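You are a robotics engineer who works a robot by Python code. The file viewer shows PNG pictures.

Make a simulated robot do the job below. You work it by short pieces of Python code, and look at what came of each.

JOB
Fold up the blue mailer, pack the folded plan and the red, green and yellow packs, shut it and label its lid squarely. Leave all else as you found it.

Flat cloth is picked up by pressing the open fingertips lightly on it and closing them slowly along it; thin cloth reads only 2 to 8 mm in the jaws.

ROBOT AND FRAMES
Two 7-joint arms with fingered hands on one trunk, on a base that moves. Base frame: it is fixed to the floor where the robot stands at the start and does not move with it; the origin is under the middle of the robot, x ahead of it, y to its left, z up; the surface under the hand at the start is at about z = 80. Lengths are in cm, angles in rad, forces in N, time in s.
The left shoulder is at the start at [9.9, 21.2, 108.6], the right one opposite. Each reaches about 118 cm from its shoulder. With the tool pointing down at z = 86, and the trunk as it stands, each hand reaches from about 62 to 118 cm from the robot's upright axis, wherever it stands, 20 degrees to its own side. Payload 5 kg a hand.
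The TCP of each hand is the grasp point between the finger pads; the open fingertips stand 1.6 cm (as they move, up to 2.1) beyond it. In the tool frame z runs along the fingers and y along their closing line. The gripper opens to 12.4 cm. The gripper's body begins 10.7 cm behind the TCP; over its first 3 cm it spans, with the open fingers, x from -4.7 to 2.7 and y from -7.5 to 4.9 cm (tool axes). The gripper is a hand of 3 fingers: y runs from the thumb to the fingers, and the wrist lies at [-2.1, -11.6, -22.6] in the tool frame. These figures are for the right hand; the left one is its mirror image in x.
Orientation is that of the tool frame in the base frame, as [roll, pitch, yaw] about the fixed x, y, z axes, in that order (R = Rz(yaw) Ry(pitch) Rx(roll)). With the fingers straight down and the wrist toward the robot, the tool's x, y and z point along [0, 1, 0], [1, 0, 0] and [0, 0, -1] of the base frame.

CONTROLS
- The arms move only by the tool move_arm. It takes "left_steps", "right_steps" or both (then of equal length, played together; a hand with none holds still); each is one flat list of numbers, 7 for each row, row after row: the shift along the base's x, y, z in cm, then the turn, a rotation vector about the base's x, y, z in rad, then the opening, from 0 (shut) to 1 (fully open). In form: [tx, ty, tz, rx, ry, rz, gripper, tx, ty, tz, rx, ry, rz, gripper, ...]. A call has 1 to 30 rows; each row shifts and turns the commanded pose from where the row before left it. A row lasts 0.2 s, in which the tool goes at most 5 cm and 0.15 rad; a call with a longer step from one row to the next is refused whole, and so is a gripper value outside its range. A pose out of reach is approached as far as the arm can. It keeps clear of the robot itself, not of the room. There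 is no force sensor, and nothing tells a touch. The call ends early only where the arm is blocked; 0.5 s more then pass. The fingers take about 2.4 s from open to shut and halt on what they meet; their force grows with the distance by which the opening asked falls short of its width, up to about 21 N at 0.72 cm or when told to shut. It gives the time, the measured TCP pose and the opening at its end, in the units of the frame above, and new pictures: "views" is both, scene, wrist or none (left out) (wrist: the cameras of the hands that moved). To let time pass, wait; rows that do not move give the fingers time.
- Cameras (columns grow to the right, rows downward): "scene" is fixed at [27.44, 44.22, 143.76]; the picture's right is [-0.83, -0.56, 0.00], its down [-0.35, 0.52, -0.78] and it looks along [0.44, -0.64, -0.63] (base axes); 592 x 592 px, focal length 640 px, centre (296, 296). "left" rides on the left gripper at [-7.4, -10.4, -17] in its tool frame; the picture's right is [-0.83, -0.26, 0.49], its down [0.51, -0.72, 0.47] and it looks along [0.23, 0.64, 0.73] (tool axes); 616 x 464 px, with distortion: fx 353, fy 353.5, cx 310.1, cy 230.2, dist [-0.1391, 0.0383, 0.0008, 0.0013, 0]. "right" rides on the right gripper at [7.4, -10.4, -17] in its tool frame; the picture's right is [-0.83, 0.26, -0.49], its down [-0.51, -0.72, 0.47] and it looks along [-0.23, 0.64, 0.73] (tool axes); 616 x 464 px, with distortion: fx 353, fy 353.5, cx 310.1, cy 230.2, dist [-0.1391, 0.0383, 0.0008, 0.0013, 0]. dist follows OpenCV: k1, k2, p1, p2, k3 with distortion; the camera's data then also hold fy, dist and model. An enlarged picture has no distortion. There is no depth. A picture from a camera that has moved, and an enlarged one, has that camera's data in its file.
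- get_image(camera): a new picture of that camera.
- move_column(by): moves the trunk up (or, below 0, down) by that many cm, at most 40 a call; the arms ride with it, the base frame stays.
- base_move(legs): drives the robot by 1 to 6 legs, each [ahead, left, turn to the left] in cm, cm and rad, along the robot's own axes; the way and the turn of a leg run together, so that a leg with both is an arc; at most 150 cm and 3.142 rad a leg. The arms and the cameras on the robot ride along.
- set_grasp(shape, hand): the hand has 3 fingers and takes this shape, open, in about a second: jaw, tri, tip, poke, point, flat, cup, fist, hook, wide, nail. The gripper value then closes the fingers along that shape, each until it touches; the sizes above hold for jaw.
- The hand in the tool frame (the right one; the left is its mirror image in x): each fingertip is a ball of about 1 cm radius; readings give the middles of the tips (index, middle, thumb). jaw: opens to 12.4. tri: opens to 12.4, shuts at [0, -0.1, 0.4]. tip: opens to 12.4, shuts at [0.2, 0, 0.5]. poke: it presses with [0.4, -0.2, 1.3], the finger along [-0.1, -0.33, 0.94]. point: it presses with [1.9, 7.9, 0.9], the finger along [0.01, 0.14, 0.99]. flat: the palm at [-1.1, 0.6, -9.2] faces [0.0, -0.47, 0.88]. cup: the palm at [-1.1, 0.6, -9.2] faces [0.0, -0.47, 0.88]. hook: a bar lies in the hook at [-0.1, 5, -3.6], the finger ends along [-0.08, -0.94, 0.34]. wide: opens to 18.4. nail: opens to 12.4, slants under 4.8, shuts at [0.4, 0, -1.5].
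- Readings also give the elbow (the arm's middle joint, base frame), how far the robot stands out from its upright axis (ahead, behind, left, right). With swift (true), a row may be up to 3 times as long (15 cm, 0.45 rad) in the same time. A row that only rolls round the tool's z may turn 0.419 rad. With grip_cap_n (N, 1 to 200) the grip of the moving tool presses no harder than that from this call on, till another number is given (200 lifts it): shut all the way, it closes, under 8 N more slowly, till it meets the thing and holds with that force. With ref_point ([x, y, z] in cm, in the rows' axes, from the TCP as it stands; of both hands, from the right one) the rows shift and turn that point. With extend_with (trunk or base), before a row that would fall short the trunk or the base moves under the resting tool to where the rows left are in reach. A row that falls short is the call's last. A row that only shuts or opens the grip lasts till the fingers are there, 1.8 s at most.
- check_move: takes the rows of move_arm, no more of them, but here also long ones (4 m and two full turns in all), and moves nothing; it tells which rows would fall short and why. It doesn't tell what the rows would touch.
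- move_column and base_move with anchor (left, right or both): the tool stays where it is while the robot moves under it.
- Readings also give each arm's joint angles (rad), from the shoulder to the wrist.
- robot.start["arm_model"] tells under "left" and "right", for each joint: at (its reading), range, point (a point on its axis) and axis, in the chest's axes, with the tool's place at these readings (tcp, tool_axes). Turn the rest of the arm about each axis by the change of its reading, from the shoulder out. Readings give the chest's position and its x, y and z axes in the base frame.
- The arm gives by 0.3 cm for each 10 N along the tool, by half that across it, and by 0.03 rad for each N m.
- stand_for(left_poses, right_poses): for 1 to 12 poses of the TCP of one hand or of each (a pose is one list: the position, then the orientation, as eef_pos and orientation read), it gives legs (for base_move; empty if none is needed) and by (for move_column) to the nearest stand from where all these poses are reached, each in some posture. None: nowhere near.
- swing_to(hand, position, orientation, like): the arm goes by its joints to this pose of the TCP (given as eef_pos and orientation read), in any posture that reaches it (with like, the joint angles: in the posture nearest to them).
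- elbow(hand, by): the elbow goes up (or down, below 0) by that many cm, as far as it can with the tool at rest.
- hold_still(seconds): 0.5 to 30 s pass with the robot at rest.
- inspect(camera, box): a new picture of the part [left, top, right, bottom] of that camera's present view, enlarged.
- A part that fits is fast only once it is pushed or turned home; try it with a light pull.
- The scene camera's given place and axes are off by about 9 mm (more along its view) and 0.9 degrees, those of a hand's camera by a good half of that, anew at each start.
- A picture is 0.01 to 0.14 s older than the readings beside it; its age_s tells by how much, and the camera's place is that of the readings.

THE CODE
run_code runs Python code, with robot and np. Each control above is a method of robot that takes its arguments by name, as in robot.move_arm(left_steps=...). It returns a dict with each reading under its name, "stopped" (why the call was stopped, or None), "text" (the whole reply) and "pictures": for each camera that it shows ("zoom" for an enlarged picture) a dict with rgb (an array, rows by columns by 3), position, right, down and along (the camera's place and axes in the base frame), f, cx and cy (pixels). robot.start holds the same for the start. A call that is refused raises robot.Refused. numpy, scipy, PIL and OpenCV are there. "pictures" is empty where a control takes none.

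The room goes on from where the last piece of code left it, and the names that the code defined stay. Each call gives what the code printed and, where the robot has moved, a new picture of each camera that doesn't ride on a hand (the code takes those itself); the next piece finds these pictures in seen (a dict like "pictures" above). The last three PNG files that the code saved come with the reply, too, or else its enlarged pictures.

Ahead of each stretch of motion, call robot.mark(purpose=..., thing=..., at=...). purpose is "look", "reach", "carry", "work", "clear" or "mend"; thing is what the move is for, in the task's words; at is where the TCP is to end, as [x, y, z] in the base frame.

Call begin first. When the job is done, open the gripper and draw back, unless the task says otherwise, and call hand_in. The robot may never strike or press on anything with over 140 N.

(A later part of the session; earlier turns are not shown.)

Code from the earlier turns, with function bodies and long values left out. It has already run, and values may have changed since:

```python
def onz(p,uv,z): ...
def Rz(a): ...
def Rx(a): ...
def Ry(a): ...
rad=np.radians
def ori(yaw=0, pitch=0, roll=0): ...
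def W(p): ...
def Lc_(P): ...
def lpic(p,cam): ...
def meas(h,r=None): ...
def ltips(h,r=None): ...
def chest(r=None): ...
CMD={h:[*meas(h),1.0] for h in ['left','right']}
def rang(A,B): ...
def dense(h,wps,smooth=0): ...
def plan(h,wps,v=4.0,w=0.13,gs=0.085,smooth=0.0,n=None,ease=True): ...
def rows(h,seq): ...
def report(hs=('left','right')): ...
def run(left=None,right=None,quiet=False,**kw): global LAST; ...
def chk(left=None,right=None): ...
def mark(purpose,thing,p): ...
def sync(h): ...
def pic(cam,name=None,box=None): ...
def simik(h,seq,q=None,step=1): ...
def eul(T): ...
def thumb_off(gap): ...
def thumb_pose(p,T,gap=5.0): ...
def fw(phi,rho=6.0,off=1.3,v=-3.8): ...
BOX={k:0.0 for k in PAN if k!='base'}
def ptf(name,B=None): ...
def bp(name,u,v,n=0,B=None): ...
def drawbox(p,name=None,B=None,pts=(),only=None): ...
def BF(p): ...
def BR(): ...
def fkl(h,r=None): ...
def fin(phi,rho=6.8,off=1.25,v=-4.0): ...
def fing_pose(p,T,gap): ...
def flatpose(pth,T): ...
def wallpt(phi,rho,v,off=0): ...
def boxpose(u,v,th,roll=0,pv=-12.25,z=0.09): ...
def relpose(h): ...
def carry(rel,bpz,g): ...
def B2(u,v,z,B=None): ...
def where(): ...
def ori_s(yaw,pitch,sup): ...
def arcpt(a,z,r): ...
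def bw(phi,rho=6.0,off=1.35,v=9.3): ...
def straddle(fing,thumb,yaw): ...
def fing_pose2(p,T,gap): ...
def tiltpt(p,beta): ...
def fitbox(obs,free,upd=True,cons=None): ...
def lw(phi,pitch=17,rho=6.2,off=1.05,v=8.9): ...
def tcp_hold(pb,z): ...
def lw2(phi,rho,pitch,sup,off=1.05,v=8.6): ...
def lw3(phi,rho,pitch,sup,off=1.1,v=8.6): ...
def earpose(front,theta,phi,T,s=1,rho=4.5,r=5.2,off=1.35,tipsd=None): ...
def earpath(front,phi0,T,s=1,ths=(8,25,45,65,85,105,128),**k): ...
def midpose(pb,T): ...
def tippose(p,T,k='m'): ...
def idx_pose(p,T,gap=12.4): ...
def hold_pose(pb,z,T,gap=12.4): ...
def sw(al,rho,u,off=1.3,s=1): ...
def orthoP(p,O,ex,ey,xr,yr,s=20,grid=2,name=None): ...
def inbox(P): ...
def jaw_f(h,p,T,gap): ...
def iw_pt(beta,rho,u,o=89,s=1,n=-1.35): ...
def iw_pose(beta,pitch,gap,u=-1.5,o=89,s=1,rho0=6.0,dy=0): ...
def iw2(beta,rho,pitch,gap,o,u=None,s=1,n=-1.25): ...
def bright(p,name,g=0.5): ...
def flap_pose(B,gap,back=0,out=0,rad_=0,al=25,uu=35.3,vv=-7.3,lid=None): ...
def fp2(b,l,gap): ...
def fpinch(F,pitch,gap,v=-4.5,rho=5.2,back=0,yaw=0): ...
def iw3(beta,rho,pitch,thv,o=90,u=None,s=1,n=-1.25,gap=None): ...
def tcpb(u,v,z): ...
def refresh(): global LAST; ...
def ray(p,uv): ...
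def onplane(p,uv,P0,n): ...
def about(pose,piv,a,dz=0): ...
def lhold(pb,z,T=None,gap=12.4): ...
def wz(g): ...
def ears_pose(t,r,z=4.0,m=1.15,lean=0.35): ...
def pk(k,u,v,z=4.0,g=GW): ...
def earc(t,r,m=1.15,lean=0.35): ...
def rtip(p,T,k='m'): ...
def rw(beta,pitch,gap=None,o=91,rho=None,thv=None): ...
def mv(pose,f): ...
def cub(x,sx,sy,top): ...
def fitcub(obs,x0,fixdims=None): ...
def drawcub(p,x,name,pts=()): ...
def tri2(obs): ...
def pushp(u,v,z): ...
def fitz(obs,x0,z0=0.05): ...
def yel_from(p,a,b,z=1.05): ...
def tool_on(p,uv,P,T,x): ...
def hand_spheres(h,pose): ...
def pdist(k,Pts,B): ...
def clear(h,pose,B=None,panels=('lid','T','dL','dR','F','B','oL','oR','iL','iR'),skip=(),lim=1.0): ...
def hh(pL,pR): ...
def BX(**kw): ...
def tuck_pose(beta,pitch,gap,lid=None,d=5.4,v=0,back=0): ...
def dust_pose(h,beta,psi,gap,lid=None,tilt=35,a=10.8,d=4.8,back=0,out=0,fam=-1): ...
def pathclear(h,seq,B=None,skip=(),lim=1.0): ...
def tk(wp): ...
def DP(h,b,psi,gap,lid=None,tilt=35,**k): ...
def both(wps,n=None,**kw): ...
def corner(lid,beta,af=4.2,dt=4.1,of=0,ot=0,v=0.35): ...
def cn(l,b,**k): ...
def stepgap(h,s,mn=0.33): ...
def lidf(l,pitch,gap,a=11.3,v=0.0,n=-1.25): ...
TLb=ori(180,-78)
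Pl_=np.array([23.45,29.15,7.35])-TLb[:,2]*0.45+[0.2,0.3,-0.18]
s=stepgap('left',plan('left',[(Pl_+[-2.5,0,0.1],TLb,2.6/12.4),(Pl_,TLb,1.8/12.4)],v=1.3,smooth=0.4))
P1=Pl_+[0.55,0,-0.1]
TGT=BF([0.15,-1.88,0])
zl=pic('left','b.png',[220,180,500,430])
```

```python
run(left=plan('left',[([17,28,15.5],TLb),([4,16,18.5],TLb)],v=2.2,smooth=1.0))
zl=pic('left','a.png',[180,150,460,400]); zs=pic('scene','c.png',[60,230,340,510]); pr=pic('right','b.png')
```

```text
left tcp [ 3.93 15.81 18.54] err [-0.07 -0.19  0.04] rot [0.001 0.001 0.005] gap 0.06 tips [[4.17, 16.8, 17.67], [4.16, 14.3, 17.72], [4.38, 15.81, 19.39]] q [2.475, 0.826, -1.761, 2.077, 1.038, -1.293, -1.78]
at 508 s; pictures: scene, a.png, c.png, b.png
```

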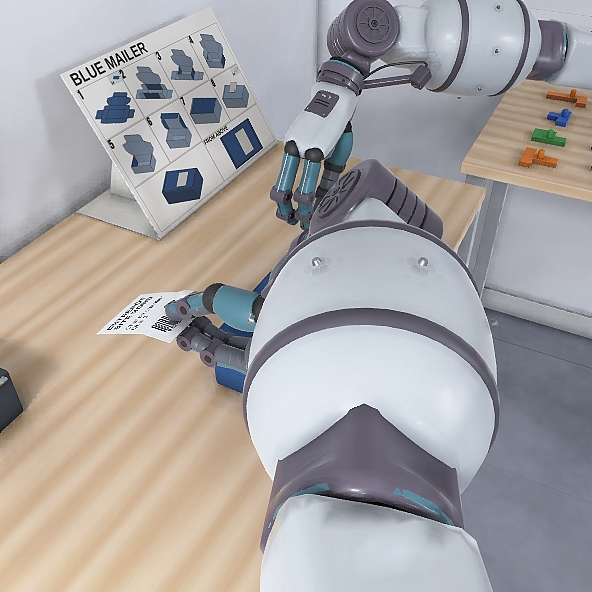

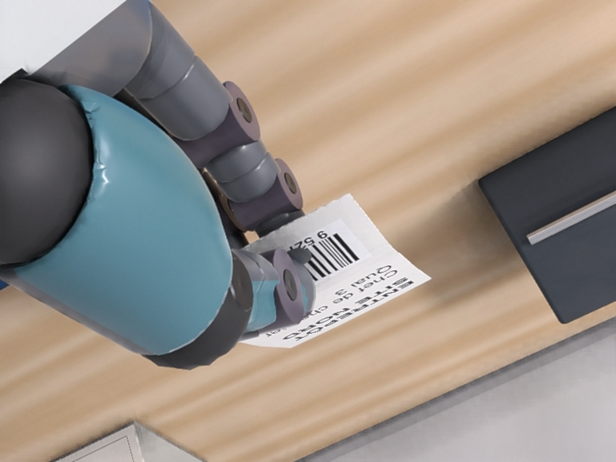

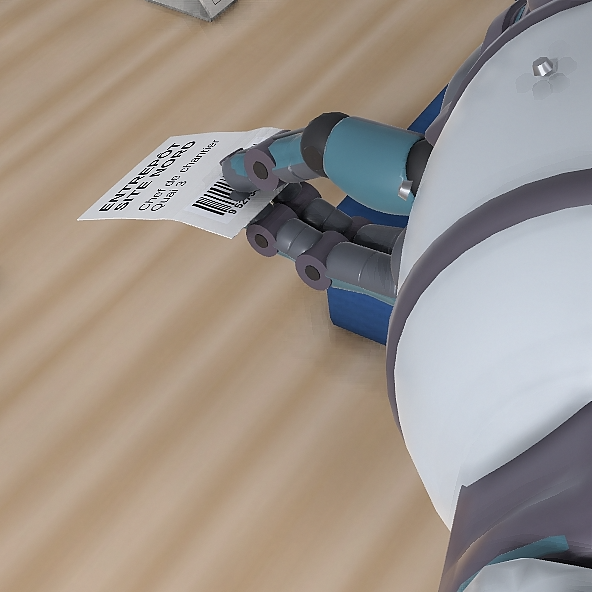

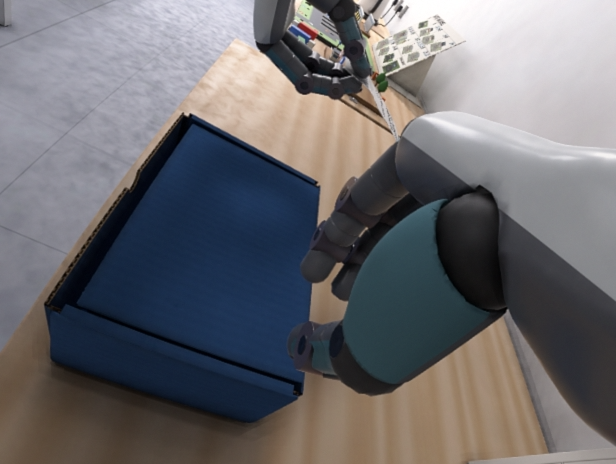

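```python
P,T=meas('left')
C={}
for n,a,b in [('nearL',(232,238),(350,194)),('farL',(78,219),(431,279)),('farR',(171,135),(288,348)),('kinkL',(174,219),(394,247))]:
    r=tri2([(zs,a),(zl,b)]); r=r[0] if isinstance(r,tuple) else r; C[n]=np.array(r); print(n,C[n].round(2),(C[n]-P).round(2))
print(np.linalg.norm(C['farL']-C['farR']),np.linalg.norm(C['farL']-C['kinkL'])+np.linalg.norm(C['nearL']-C['kinkL']))
zr=pic('right','b.png',[290,20,440,170])
```

```text
nearL [ 2.76 19.63 18.64] [-1.17  3.82  0.1 ]
farL [13.39 19.18 15.05] [ 9.46  3.37 -3.49]
farR [13.38 11.3  14.97] [ 9.45 -4.51 -3.56]
kinkL [ 6.23 19.62 18.42] [ 2.3   3.81 -0.11]
7.877100753413214 11.406086213046251
at 508 s; pictures: b.png
```

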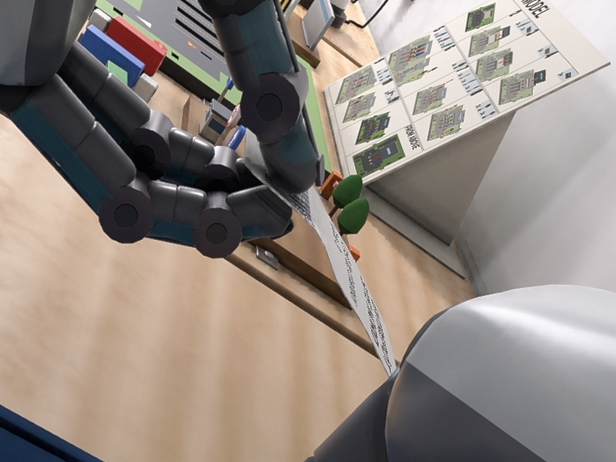

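```python
def TLab(tilt,yaw=-0.5): return ori(180+yaw,-(90-tilt))
Ph=np.array([-4.9,-5.35,13.7])
s=plan('left',[([-2.5,4,16.5],TLab(16)),(Ph+[0,0.6,1.0],TLab(19.5)),(Ph,TLab(20))],v=2.2,smooth=0.8)
pathclear('left',s,lim=1.5); print([hh(p,tuple(CMD['right']))[2] for p in s])
simik('left',s+[(np.array([-5.7,-5.35,10.9]),TLab(26),0),(np.array([-10,-5.35,11.5]),TLab(26),0)],step=4)
r=robot.check_move(left_steps=rows('left',s)); print(r['text'])
if 'every row' in r['text']:
    run(left=s)
    pl=pic('left','a.png'); pr=pic('right','b.png'); zs=pic('scene','c.png',[180,200,440,460])
```

```text
[21.9, 20.2, 18.5, 16.8, 15.2, 13.7, 12.3, 11.0, 9.7, 8.5, 7.5, 6.9, 6.8]
0 [ 3.7 15.4 18.4] [ 2.29  0.83 -1.54  2.08  0.99 -1.41 -1.85] 0.0 0.0 elbow [-33.  54.  32.]
4 [-0.2  8.2 17.2] [ 2.25  0.7  -1.5   2.12  1.   -1.53 -1.73] 0.0 0.0 elbow [-29.  49.  31.]
8 [-3.4  0.7 15.8] [ 2.31  0.54 -1.57  2.11  1.06 -1.56 -1.58] 0.0 0.0 elbow [-25.  43.  33.]
12 [-4.9 -5.4 13.7] [ 2.33  0.41 -1.62  2.05  1.1  -1.56 -1.5 ] 0.0 0.0 elbow [-23.  37.  34.]
14 [-10.   -5.4  11.5] [ 2.33  0.41 -1.63  2.12  1.21 -1.57 -1.43] 0.0 0.0 elbow [-23.  37.  34.]
every row is in reach
left fingertips at the last pose, as now bent (base frame): [[60.1, -12.2, 93.1], [60.3, -14.6, 93.1], [60.6, -13.1, 94.6]]
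left tcp [-5.1  -5.62 13.87] err [-0.2  -0.27  0.17] rot [ 0.002 -0.001  0.004] gap 0.06 tips [[-4.97, -4.63, 12.97], [-4.99, -7.13, 13.03], [-4.53, -5.62, 14.65]] q [2.433, 0.393, -1.712, 2.049, 1.155, -1.484, -1.449]
at 511 s; pictures: scene, a.png, b.png, c.png
```

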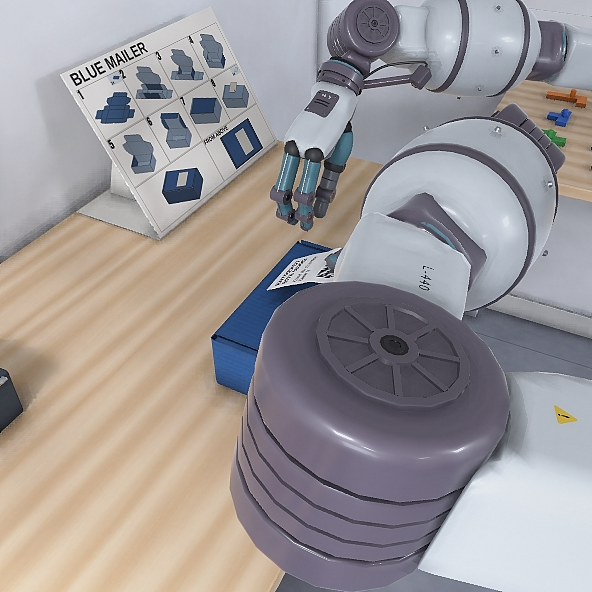

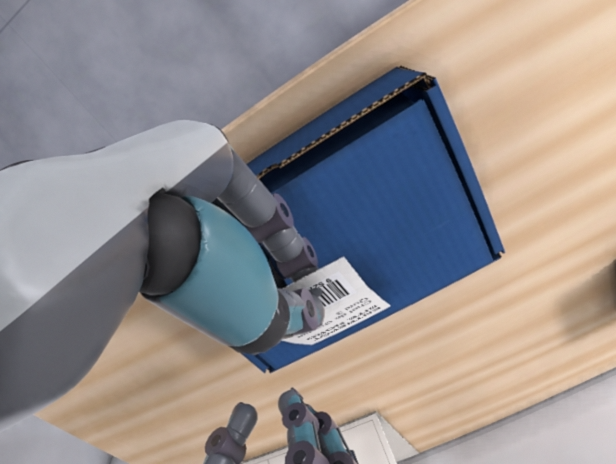

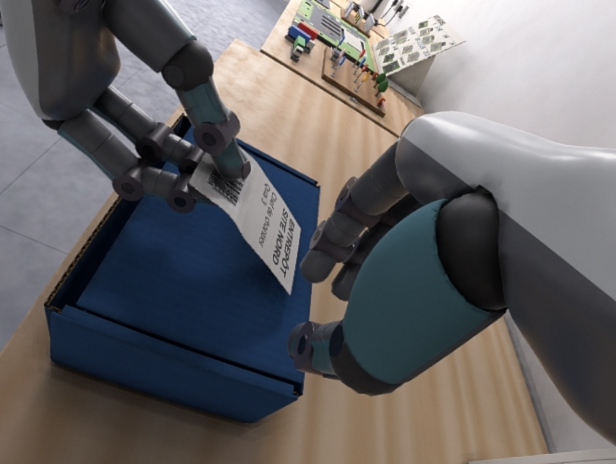

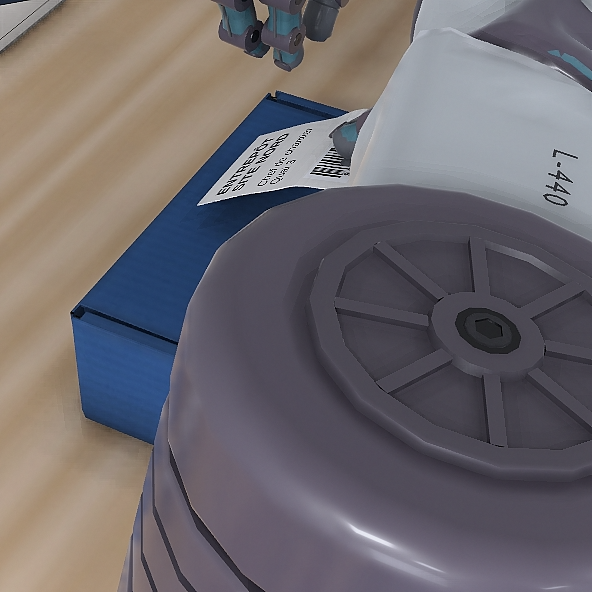

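```python
zl=pic('left',None,[230,180,520,390]); bright(zl,'a.png',0.8)
zr=pic('right',None,[160,120,360,320]); bright(zr,'b.png',0.7)
```

```text
at 511 s; pictures: a.png, b.png
```

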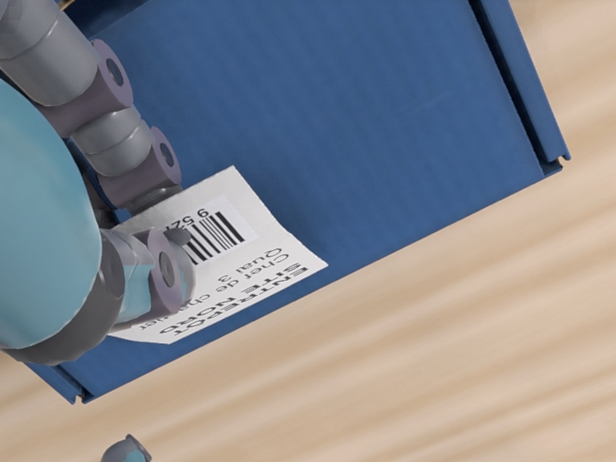

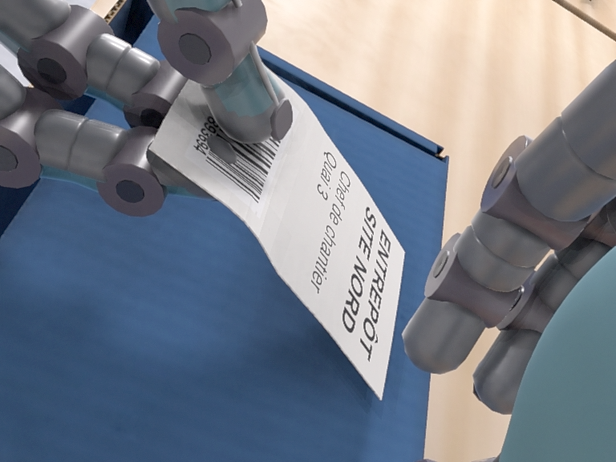

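```python
def t3(obs):
    r=tri2(obs); return np.array(r[0] if isinstance(r,tuple) else r)
fL=t3([(zl,(329,265)),(zr,(405,252))]); fR=t3([(zl,(171,344)),(zr,(381,400))])
bL=t3([(zl,(564,168)),(zr,(449,158))]); bR=t3([(zl,(84,404)),(pr,(302,398))])
print(fL.round(2),fR.round(2),bL.round(2),bR.round(2))
ang=lambda a,b: np.degrees(np.arctan2(-(a-b)[0],(a-b)[1]))
print('label',ang(fL,fR),'box',ang(bL,bR),'mid',((fL+fR)/2).round(2),((bL+bR)/2).round(2))
fL2=t3([(zs,(198,205)),(zr,(405,252))]); fR2=t3([(zs,(259,136)),(zr,(381,400))]); bL2=t3([(zs,(71,313)),(zr,(449,158))]); bR2=t3([(zs,(268,94)),(pr,(302,398))])
print(fL2.round(2),fR2.round(2),bL2.round(2),bR2.round(2),ang(fL2,fR2),ang(bL2,bR2))
print('near R',onplane(zr,(149,149),np.array([0,fR[1],0]),np.array([0,1,0])).round(2) if True else '')
print('left edge',onz(zl,(234,165),14.0).round(2))
```

```text
[ 3.82 -2.23  9.54] [ 3.53 -9.76  9.74] [6.43 7.73 8.08] [  6.14 -16.36   8.13]
label -2.234509940982193 box -0.689341587594775 mid [ 3.67 -6.    9.64] [ 6.29 -4.32  8.1 ]
[ 3.8  -2.11  9.37] [ 3.55 -9.65  9.51] [6.4  7.86 7.91] [  6.23 -16.27   7.75] -1.9143208933885578 -0.4011579744981766
near R [-6.46 -9.76 15.33]
left edge [-5.97 -1.81 14.  ]
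at 511 s; pictures: none, as the robot has not moved
```

```python
wp=[([-4.82,-5.75,12.7],TLab(20,1.05)),([-4.85,-5.75,12.1],TLab(21,1.05)),([-5.45,-5.75,10.9],TLab(26,1.05))]
s=plan('left',wp,v=0.45,w=0.03)
pathclear('left',s[-2:],lim=0.8)
run(left=s)
zl=pic('left',None,[230,180,540,400]); bright(zl,'a.png',0.8)
zr=pic('right',None,[140,130,360,350]); bright(zr,'b.png',0.7); zs=pic('scene','c.png',[200,220,360,380])
```

```text
left 0 [-5.4 -5.8 11. ] {'F': ('idx2.0', 0.8)}
left 1 [-5.4 -5.8 10.9] {'lid': ('mid1.75', 0.8), 'T': ('mid1.75', 0.8), 'F': ('idx2.0', 0.7)}
left tcp [-5.5  -6.05 11.28] err [-0.05 -0.3   0.38] rot [-0.002  0.003  0.004] gap 0.01 tips [[-5.5, -5.06, 10.37], [-5.29, -7.54, 10.7], [-4.88, -5.88, 12.05]] q [2.395, 0.377, -1.707, 1.997, 1.241, -1.475, -1.464]
at 513 s; pictures: scene, a.png, b.png, c.png
```

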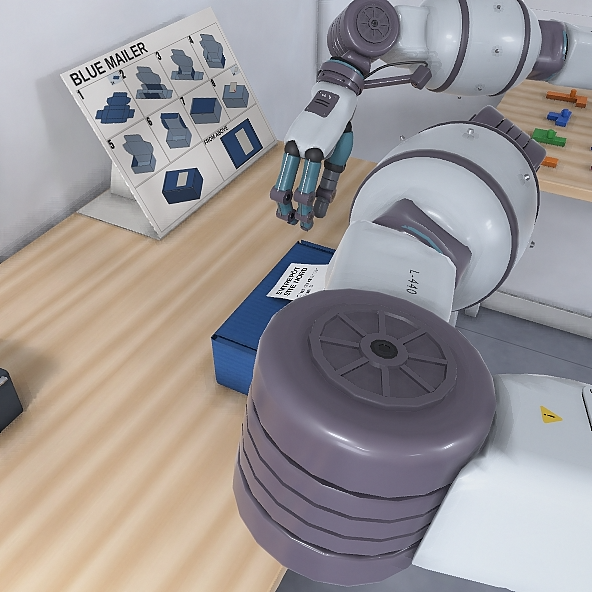

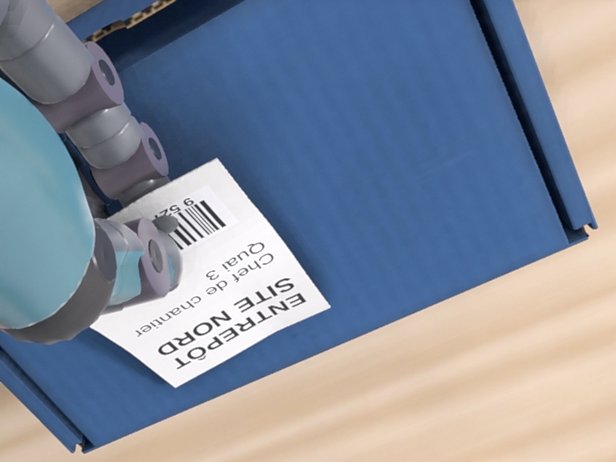

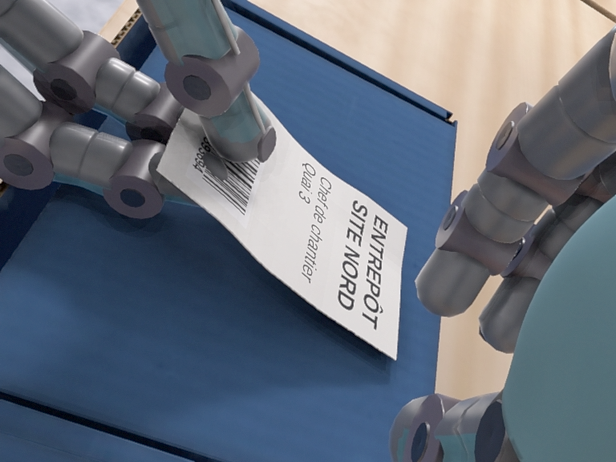

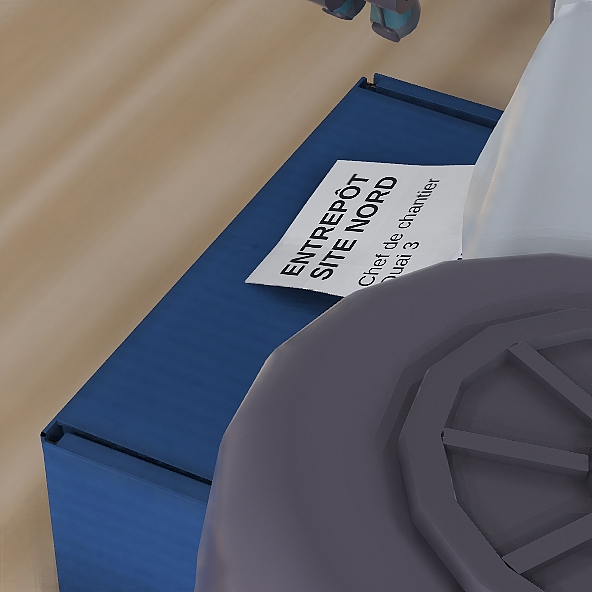

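```python
fL=t3([(zl,(331,308)),(zr,(408,227))]); fR=t3([(zl,(176,388)),(zr,(396,360))])
bL=t3([(zl,(589,237)),(zr,(457,121))]); bR=t3([(zl,(84,453)),(pr,(302,398))])
print(fL.round(2),fR.round(2),bL.round(2),bR.round(2))
print('label',ang(fL,fR),'box',ang(bL,bR),'rel',((fL+fR)/2-(bL+bR)/2).round(2))
fL2=t3([(zs,(245,282)),(zr,(408,227))]); fR2=t3([(zs,(337,160)),(zr,(396,360))]); bL2=t3([(zs,(41,435)),(zr,(457,121))]); bR2=t3([(zs,(361,78)),(pr,(302,398))])
print(fL2.round(2),fR2.round(2),bL2.round(2),bR2.round(2),ang(fL2,fR2),ang(bL2,bR2),((fL2+fR2)/2-(bL2+bR2)/2).round(2))
```

```text
[ 4.01 -2.38  8.25] [ 4.04 -9.89  8.71] [6.32 7.73 8.07] [  6.2  -16.3    7.92]
label 0.22856854948446853 box -0.28137757059596796 rel [-2.24 -1.85  0.48]
[ 4.03 -2.24  8.11] [ 4.07 -9.82  8.59] [6.36 7.93 7.95] [  6.24 -16.27   7.77] 0.3161942814323567 -0.28213770314876196 [-2.26 -1.86  0.49]
at 513 s; pictures: none, as the robot has not moved
```

```python
g=CMD['right'][2]; TRp=ori(89.5,2)
s=plan('right',[([2.1,-7.5,12.5],ori(88,3),g),([1.9,-6.1,10.6],TRp,g)],v=2.0,smooth=0.6)
print([hh(tuple(CMD['left']),p) for p in s[-2:]])
mark('reach','label',[1.9,-6.1,9.3]); run(right=s,quiet=True)
mark('work','label',[1.9,-6.1,9.0]); run(right=plan('right',[([1.9,-6.1,8.95],TRp,g)],v=0.5))
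zl=pic('left',None,[230,180,540,400]); bright(zl,'a.png',0.8); pr=pic('right'); bright(pr,'b.png',0.7)
```

```text
[('thb0.0', 'idx0.5', 3.9), ('thb0.0', 'idx0.75', 4.0)]
right tcp [ 1.79 -6.13  9.59] err [-0.11 -0.03  0.64] rot [-0.002 -0.002 -0.   ] gap 2.75 tips [[0.99, -3.87, 9.19], [3.35, -3.92, 9.2], [1.83, -8.47, 9.26]] q [2.178, 0.679, -1.47, 1.511, 2.021, -1.161, -0.812]
at 516 s; pictures: scene, a.png, b.png
```

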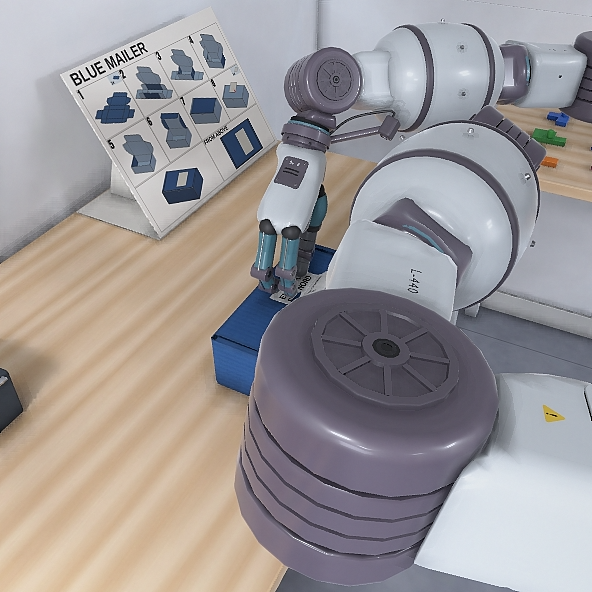

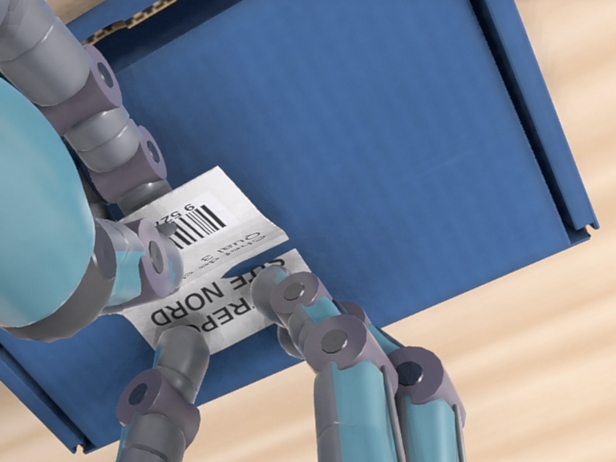

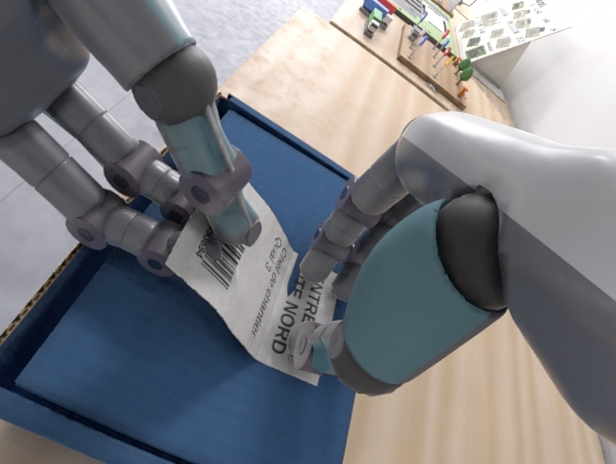

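```python
run(right=[(np.array([1.9,-6.1,9.32]),TRp,g)]*2)
zl=pic('left',None,[280,230,420,370]); bright(zl,'a.png',0.8); zr=pic('right',None,[200,210,380,390]); bright(zr,'b.png',0.7)
```

```text
right tcp [ 1.81 -6.14  9.6 ] err [-0.09 -0.04  0.28] rot [-0.002 -0.002 -0.   ] gap 2.72 tips [[1.02, -3.89, 9.2], [3.37, -3.93, 9.21], [1.85, -8.48, 9.27]] q [2.196, 0.681, -1.492, 1.511, 2.039, -1.152, -0.817]
at 517 s; pictures: scene, a.png, b.png
```

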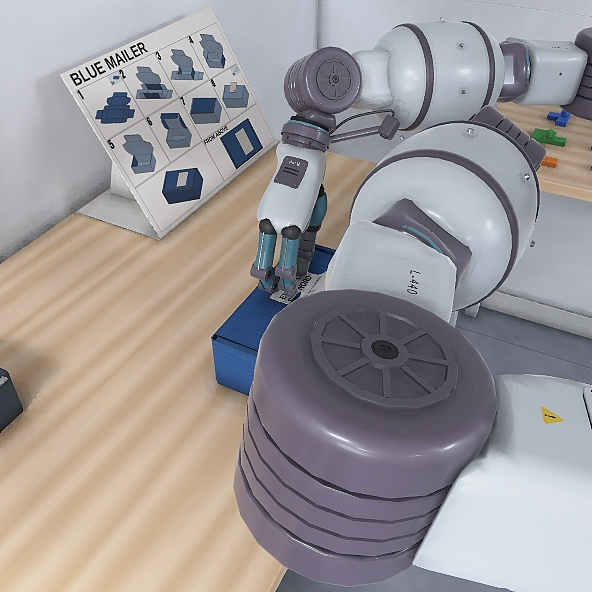

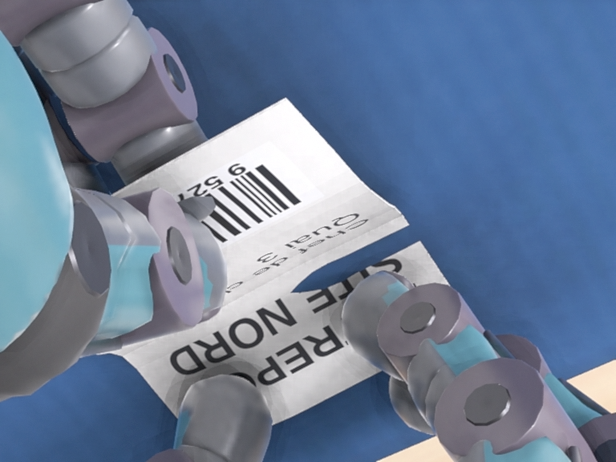

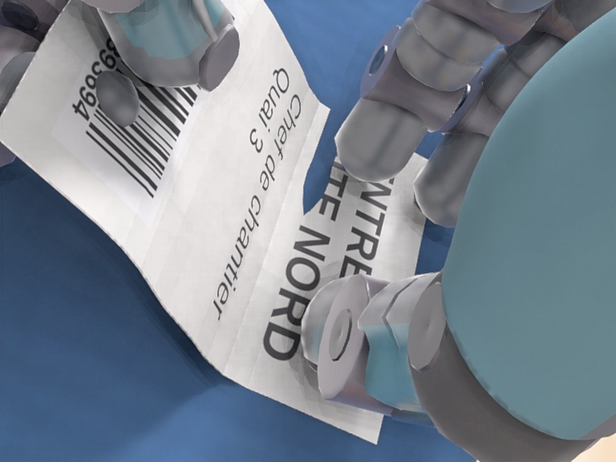

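```python
TLc=CMD['left'][1]; P=CMD['left'][0]
mark('clear','label',[-11,-5.75,12.5])
run(left=[(P+[0,0,0.8],TLc,1.4/12.4)],quiet=True)
s=plan('left',[(P+[-2.5,0,0.9],TLc),(P+[-5.5,0,1.8],TLc)],v=0.9,smooth=0.4)
run(left=s)
zl=pic('left',None,[250,200,500,420]); bright(zl,'a.png',0.8); zr=pic('right',None,[140,170,380,410]); bright(zr,'b.png',0.7)
```

```text
left tcp [-11.25  -5.98  12.88] err [-0.3  -0.23  0.18] rot [ 0.    -0.001  0.004] gap 1.39 tips [[-11.54, -5.16, 11.07], [-11.48, -7.51, 11.1], [-10.05, -5.93, 14.24]] q [2.423, 0.377, -1.684, 2.121, 1.267, -1.531, -1.356]
at 521 s; pictures: scene, a.png, b.png
```

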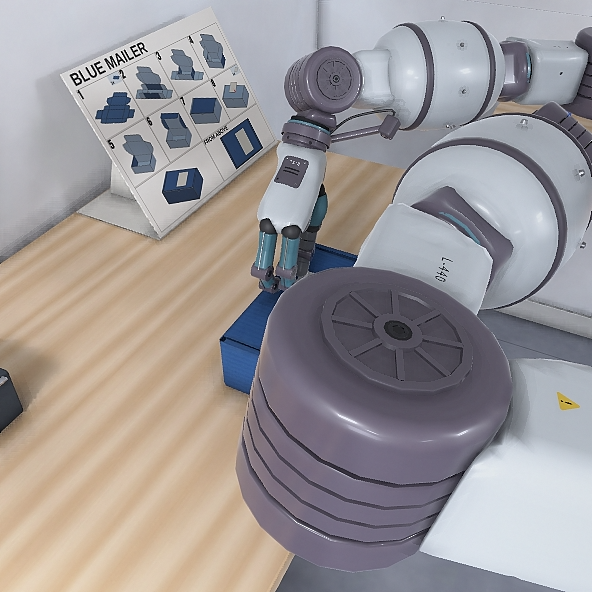

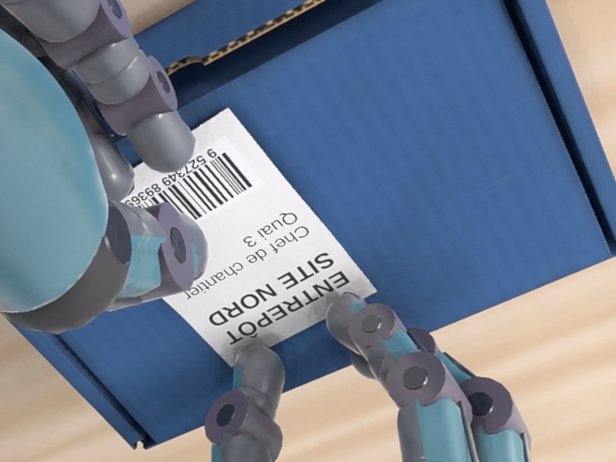

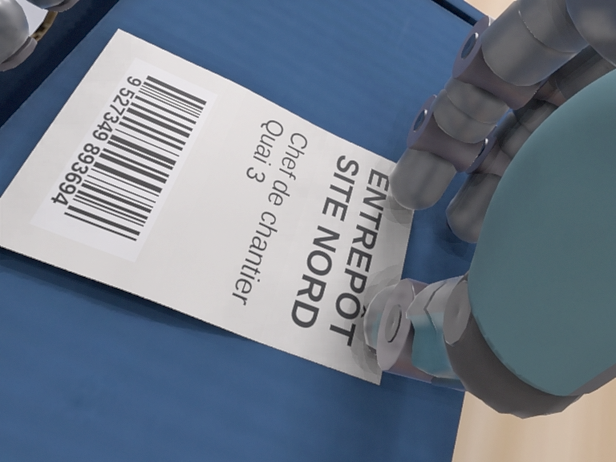

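```python
pl=pic('left'); pr=pic('right'); report()
zl2=pic('left',None,[230,120,560,430]); bright(zl2,'a.png',0.7); zr2=pic('right',None,[0,70,380,464]); bright(zr2,'b.png',0.6)
```

```text
left tcp [-11.25  -5.98  12.88] err [-0.3  -0.23  0.18] rot [ 0.    -0.001  0.004] gap 1.39 tips [[-11.54, -5.16, 11.07], [-11.48, -7.51, 11.1], [-10.05, -5.93, 14.24]] q [2.423, 0.377, -1.684, 2.121, 1.267, -1.531, -1.356]
right tcp [ 1.69 -6.12  9.73] err [-0.21 -0.02  0.41] rot [-0.002  0.    -0.002] gap 2.55 tips [[0.9, -3.87, 9.33], [3.26, -3.92, 9.34], [1.66, -8.53, 9.27]] q [2.194, 0.681, -1.494, 1.513, 2.037, -1.15, -0.815]
at 521 s; pictures: a.png, b.png
```

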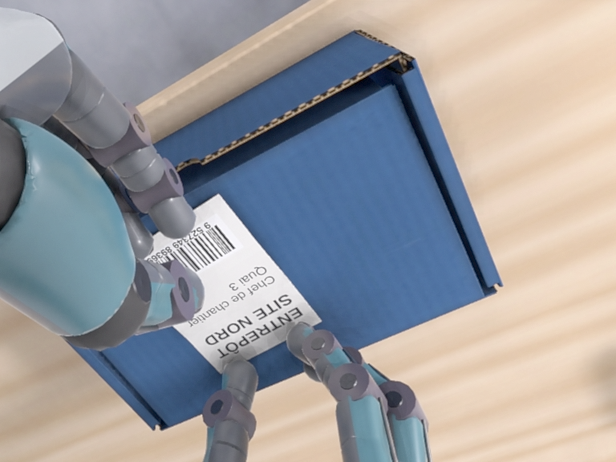

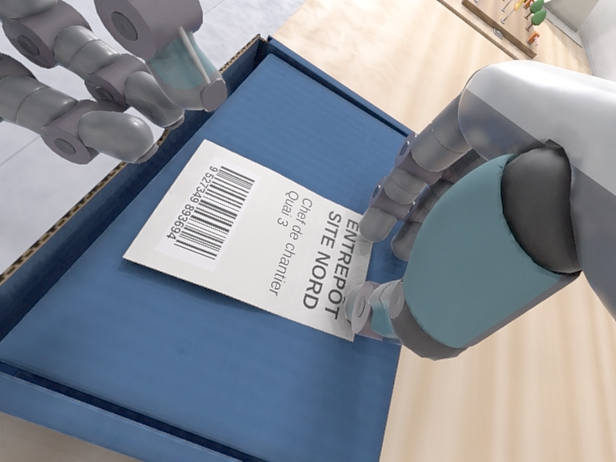

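```python
obs=[(zl2,'lid',31.45,11.25,-0.3,(396,83)),(zl2,'F',-15.73,12.1,-0.3,(407,54)),(zl2,'B',15.9,12.1,-0.3,(497,293)),(zl2,'B',15.9,-12.1,-0.3,(162,431)),(zl2,'base',-8.15,12.4,-0.3,(358,30)),
     (zr2,'lid',31.45,11.25,-0.3,(270,55)),(zr2,'F',-15.73,12.1,-0.3,(258,35)),(zr2,'B',15.9,12.1,-0.3,(416,133))]
fitbox(obs,['u','v','th','lid','F'])
nL=t3([(zl2,(217,193)),(zr2,(205,139))]); print('nearL',nL.round(2),inbox(nL).round(2))
for n,p,uv in [('farL',zl2,(321,321)),('farR',zr2,(353,340)),('nearR',zr2,(123,257))]:
    for z in (8.05,8.7): print(n,z,inbox(onz(p,uv,z)).round(2))
drawbox(zr2,'a.png',only=['lid','F','B','oL','oR']); drawbox(zl2,'b.png',only=['lid','F','B','oL','oR']);
```

```text
{'u': -2.92, 'v': -4.29, 'th': -0.84, 'lid': 93.37, 'F': 85.74} res [[-1, 0], [-2, -1], [2, -2], [0, -3], [-1, -2], [2, 0], [4, 1], [24, 21]]
nearL [-9.72 -3.35  7.99] [-6.81  0.84  7.9 ]
farL 8.05 [4.57 1.9  7.96]
farL 8.7 [3.87 2.   8.61]
farR 8.05 [ 5.17 -5.5   7.96]
farR 8.7 [ 4.9  -5.74  8.61]
nearR 8.05 [-6.07 -6.66  7.96]
nearR 8.7 [-5.93 -6.86  8.61]
at 521 s; pictures: a.png, b.png
```

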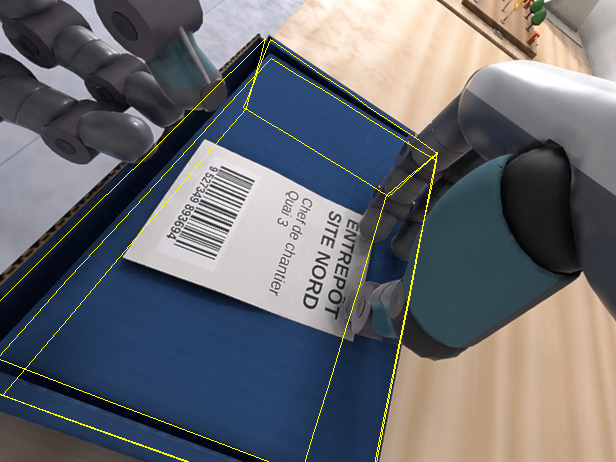

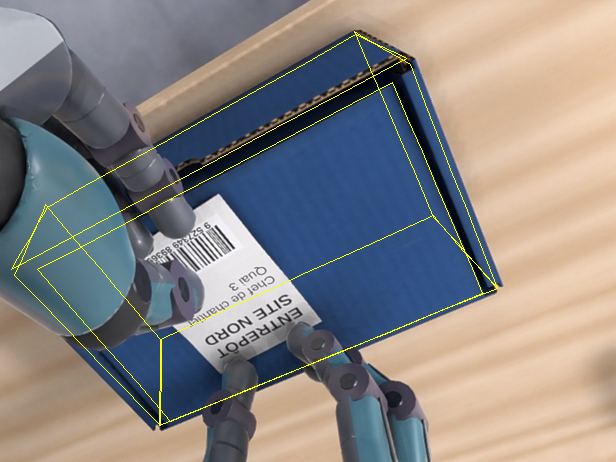

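```python
zz=pic('right',None,[200,210,380,390]); bright(zz,'a.png',0.7)
q=dict(zz); q['position']=zz['position']+np.array([0.12,-0.02,-0.13])
for n,uv in [('farR',(378,443)),('far edge',(422,235)),('farL?',(428,160)),('kinkR',(222,376))]:
    P=onz(q,uv,8.05); print(n,P.round(2),((P-[-2.0,-4.05,0])@Rz(rad(-0.5))).round(2))
zs=pic('scene','c.png',[180,200,440,460])
z4=pic('right',None,[60,190,260,340]); bright(z4,'b.png',0.6)
```

```text
farR [ 3.65 -9.93  8.05] [ 5.7  -5.83  8.05]
far edge [ 3.56 -4.67  8.05] [ 5.57 -0.57  8.05]
farL? [ 3.23 -2.44  8.05] [5.22 1.65 8.05]
kinkR [ -0.19 -10.06   8.05] [ 1.86 -5.99  8.05]
at 521 s; pictures: a.png, c.png, b.png
```

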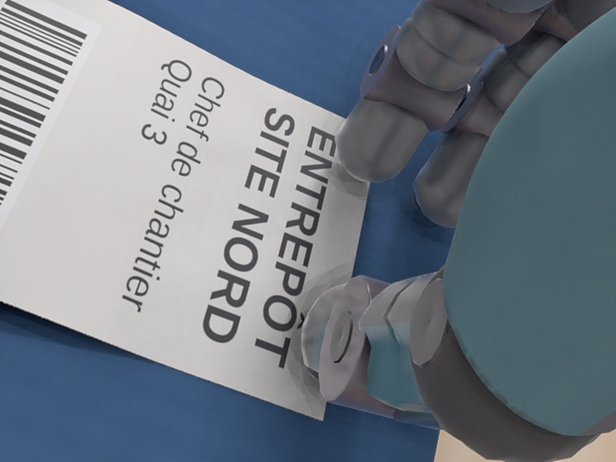

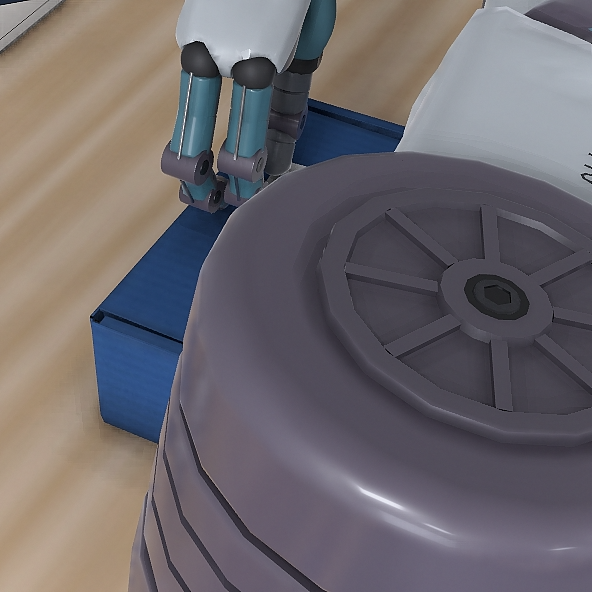

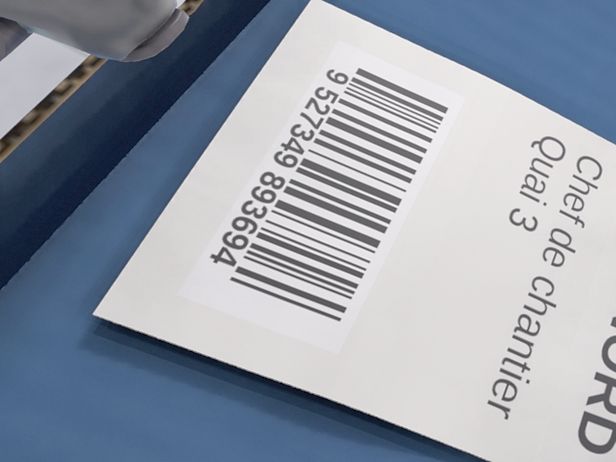

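```python
zr3=pic('right',None,[0,150,330,464]); bright(zr3,'a.png',0.55)
def lidpt(p,uv,h=0.0,z=8.08):
    return onplane(p,uv,np.array([2.0,-4,z+h]),np.array([-0.02,0,1.0]))
E={n:lidpt(zr2,uv) for n,uv in dict(frontL=(270,55),front2=(40,307),back1=(401,350),back2=(381,458),right1=(10,364),right2=(240,457),left2=(400,133),nL=(205,139),nR=(123,257),fR=(353,340),f2=(372,246),l2=(358,214)).items()}
for k,v in E.items(): print(k,v.round(2))
a=lambda A,B: np.degrees(np.arctan2((A-B)[1],(A-B)[0]))
print('lid front',a(E['frontL'],E['front2'])-90,'right',a(E['right2'],E['right1']),'left',a(E['left2'],E['frontL']),'back',a(E['back1'],E['back2'])-90)
print('label near',a(E['nL'],E['nR'])-90,'right',a(E['fR'],E['nR']),'left',a(E['l2'],E['nL']),'far',a(E['f2'],E['fR'])-90)
```

```text
frontL [-10.1    6.32   7.84]
front2 [-10.28 -13.63   7.83]
back1 [ 5.02 -9.28  8.14]
back2 [  5.   -14.16   8.14]
right1 [ -9.77 -15.49   7.84]
right2 [ -1.12 -15.78   8.02]
left2 [1.36 6.78 8.07]
nL [-9.72 -3.21  7.85]
nR [ -9.13 -10.8    7.86]
fR [ 2.15 -9.88  8.08]
f2 [ 1.73 -4.21  8.07]
l2 [ 0.22 -2.57  8.04]
lid front -0.4946006293350109 right -1.948894143806078 left 2.291314308036484 back -0.2508378786195493
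label near 4.507262898154977 right 4.68866779249902 left 3.693311996720508 far 4.265165086195594
at 521 s; pictures: a.png
```

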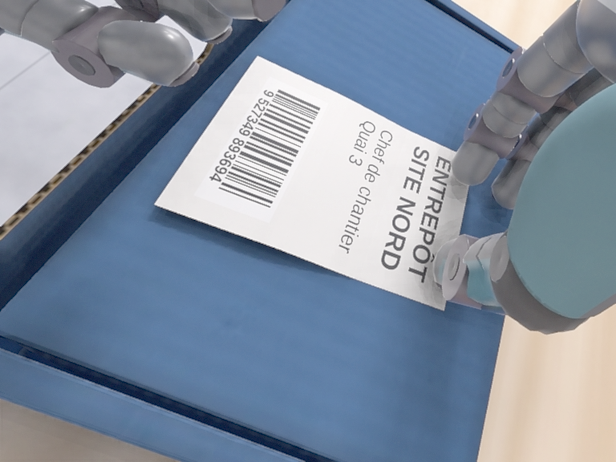

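```python
P,T,g=CMD['right']
piv=np.array([1.28,-6.2,0])+[0.21,0.02,0]
def tw(deg,sh,dz=0.12): return (piv+Rz(rad(deg))@(P-piv)+[sh[0],sh[1],dz],Rz(rad(deg))@T,g)
s=plan('right',[tw(0,(0,0)),tw(-5.0,(0.8,-0.25))],v=0.25,w=0.025)
print(len(s)); mark('mend','label',s[-1][0]); run(right=s)
def labelmeas(name='a.png',p=None):
    p=p or pic('right',None,[0,70,380,464])
    I=orthoP(p,[2.0,-4,8.08],[0,-1,0],[1,0,0.02],(-13,14),(-15,6),s=30,grid=0); bright({'rgb':np.array(I)},name,0.7); return p
zr2=labelmeas(); pl=pic('left','b.png',[230,120,560,430])
```

```text
6
right tcp [ 2.58 -6.26  9.63] err [-0.13  0.13  0.19] rot [-0.007  0.003  0.003] gap 2.71 tips [[1.97, -3.95, 9.22], [4.31, -4.19, 9.23], [2.34, -8.52, 9.27]] q [2.199, 0.689, -1.503, 1.522, 2.0, -1.11, -0.733]
at 522 s; pictures: scene, a.png, b.png
```

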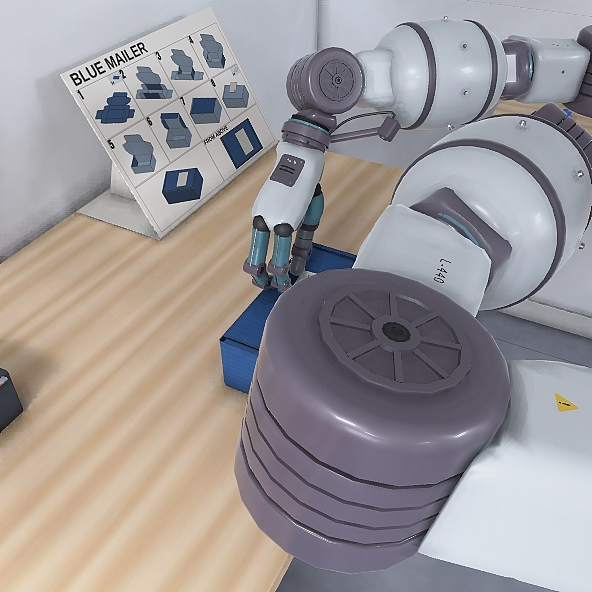

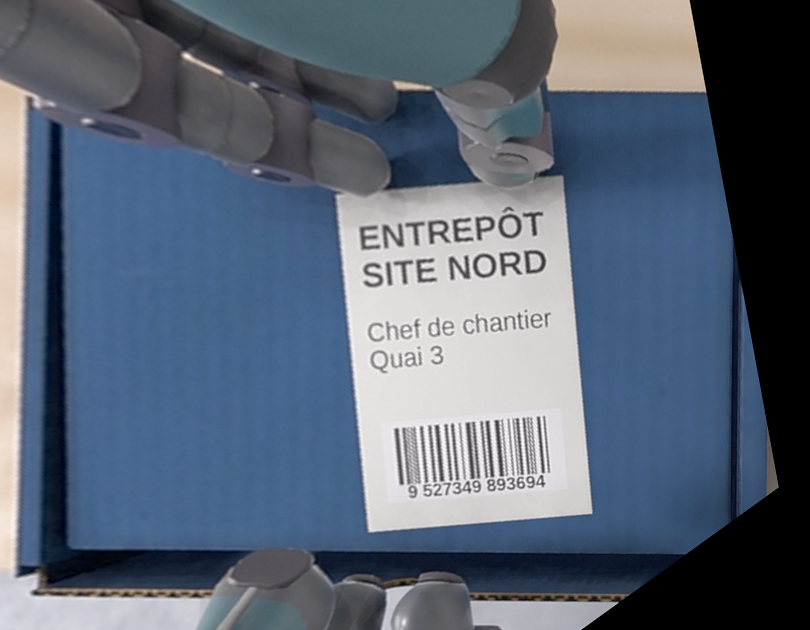

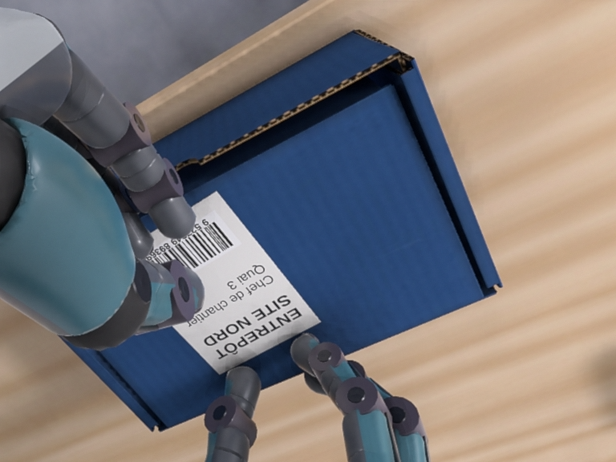

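```python
z4=pic('right',None,[70,170,330,400]); bright(z4,'a.png',0.6)
z5=pic('left',None,[290,230,450,390]); bright(z5,'b.png',0.6)
z6=pic('right',None,[80,240,220,350]); bright(z6,'c.png',0.5)
```

```text
at 522 s; pictures: a.png, b.png, c.png
```

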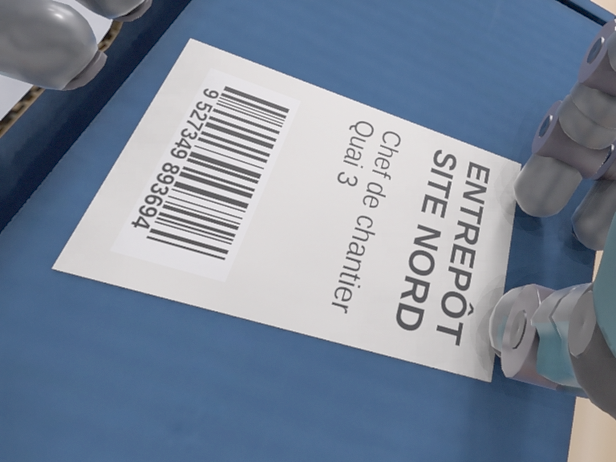

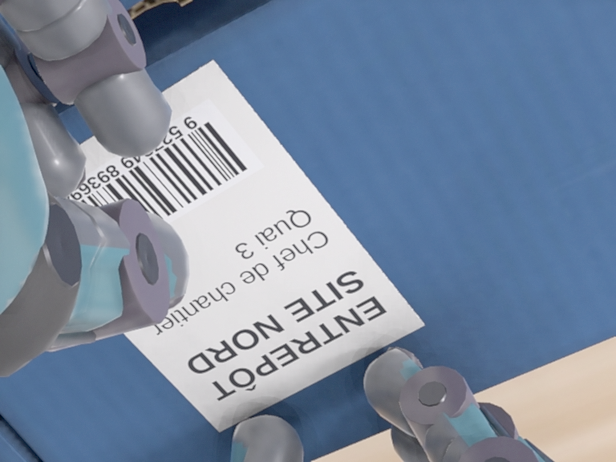

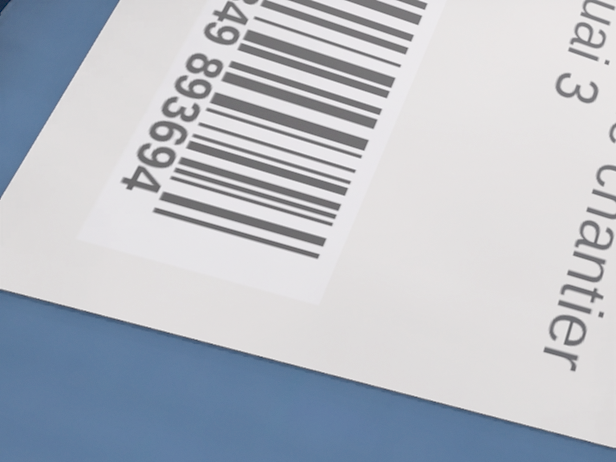

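```python
PL,TL,gL=CMD['left']
sL=stepgap('left',plan('left',[(PL+[-1,5,4],TL,0.3),([-8,28,17],TLab(30,10),1.0)],v=3.5,smooth=1.0))
P,T,g=CMD['right']; T2=ori(94.5,2,-2)
Pn=np.array([-7.2,-6.85,9.2])
sR=plan('right',[(P+[-0.3,0,1.2],T,g),(Pn+[0.5,0,1.5],T2,g),(Pn+[0,0,0.7],T2,g)],v=1.6,w=0.05,smooth=0.4)
sR=[tuple(CMD['right'])]*max(3,len(sL)-len(sR))+sR
sLp=sL+[sL[-1]]*(len(sR)-len(sL))
print([hh(a,b)[2] for a,b in zip(sLp,sR)])
r=robot.check_move(left_steps=rows('left',sLp),right_steps=rows('right',sR)); print(r['text'])
if 'every row' in r['text']:
    mark('mend','label',Pn); run(left=sLp,right=sR)
    zr2=labelmeas(); zs=pic('scene','c.png',[180,200,440,460])
```

```text
[9.7, 9.5, 9.9, 10.7, 11.4, 12.9, 14.8, 16.9, 19.6, 22.5, 25.0, 26.0]
every row is in reach
left fingertips at the last pose, as now bent (base frame): [[52.1, 20.2, 95.5], [52.8, 17.9, 95.5], [53.9, 19.9, 98.6]]
right fingertips at the last pose, as now bent (base frame): [[56.7, -12.6, 89.5], [59.0, -12.1, 89.6], [58.5, -16.9, 89.6]]
left tcp [-8.13 27.89 17.15] err [-0.13 -0.11  0.15] rot [-0.006 -0.002 -0.004] gap 9.68 tips [[-10.65, 28.36, 12.03], [-10.19, 25.94, 11.96], [-4.91, 28.49, 22.0]] q [2.515, 1.082, -1.693, 2.215, 1.393, -1.496, -1.831]
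right tcp [-7.27 -6.67  9.94] err [-0.07  0.18  0.04] rot [-0.001 -0.    -0.   ] gap 2.64 tips [[-8.24, -4.49, 9.51], [-5.89, -4.33, 9.61], [-6.99, -9.07, 9.49]] q [2.197, 0.813, -1.487, 1.794, 2.007, -1.107, -0.766]
at 526 s; pictures: scene, a.png, c.png
```

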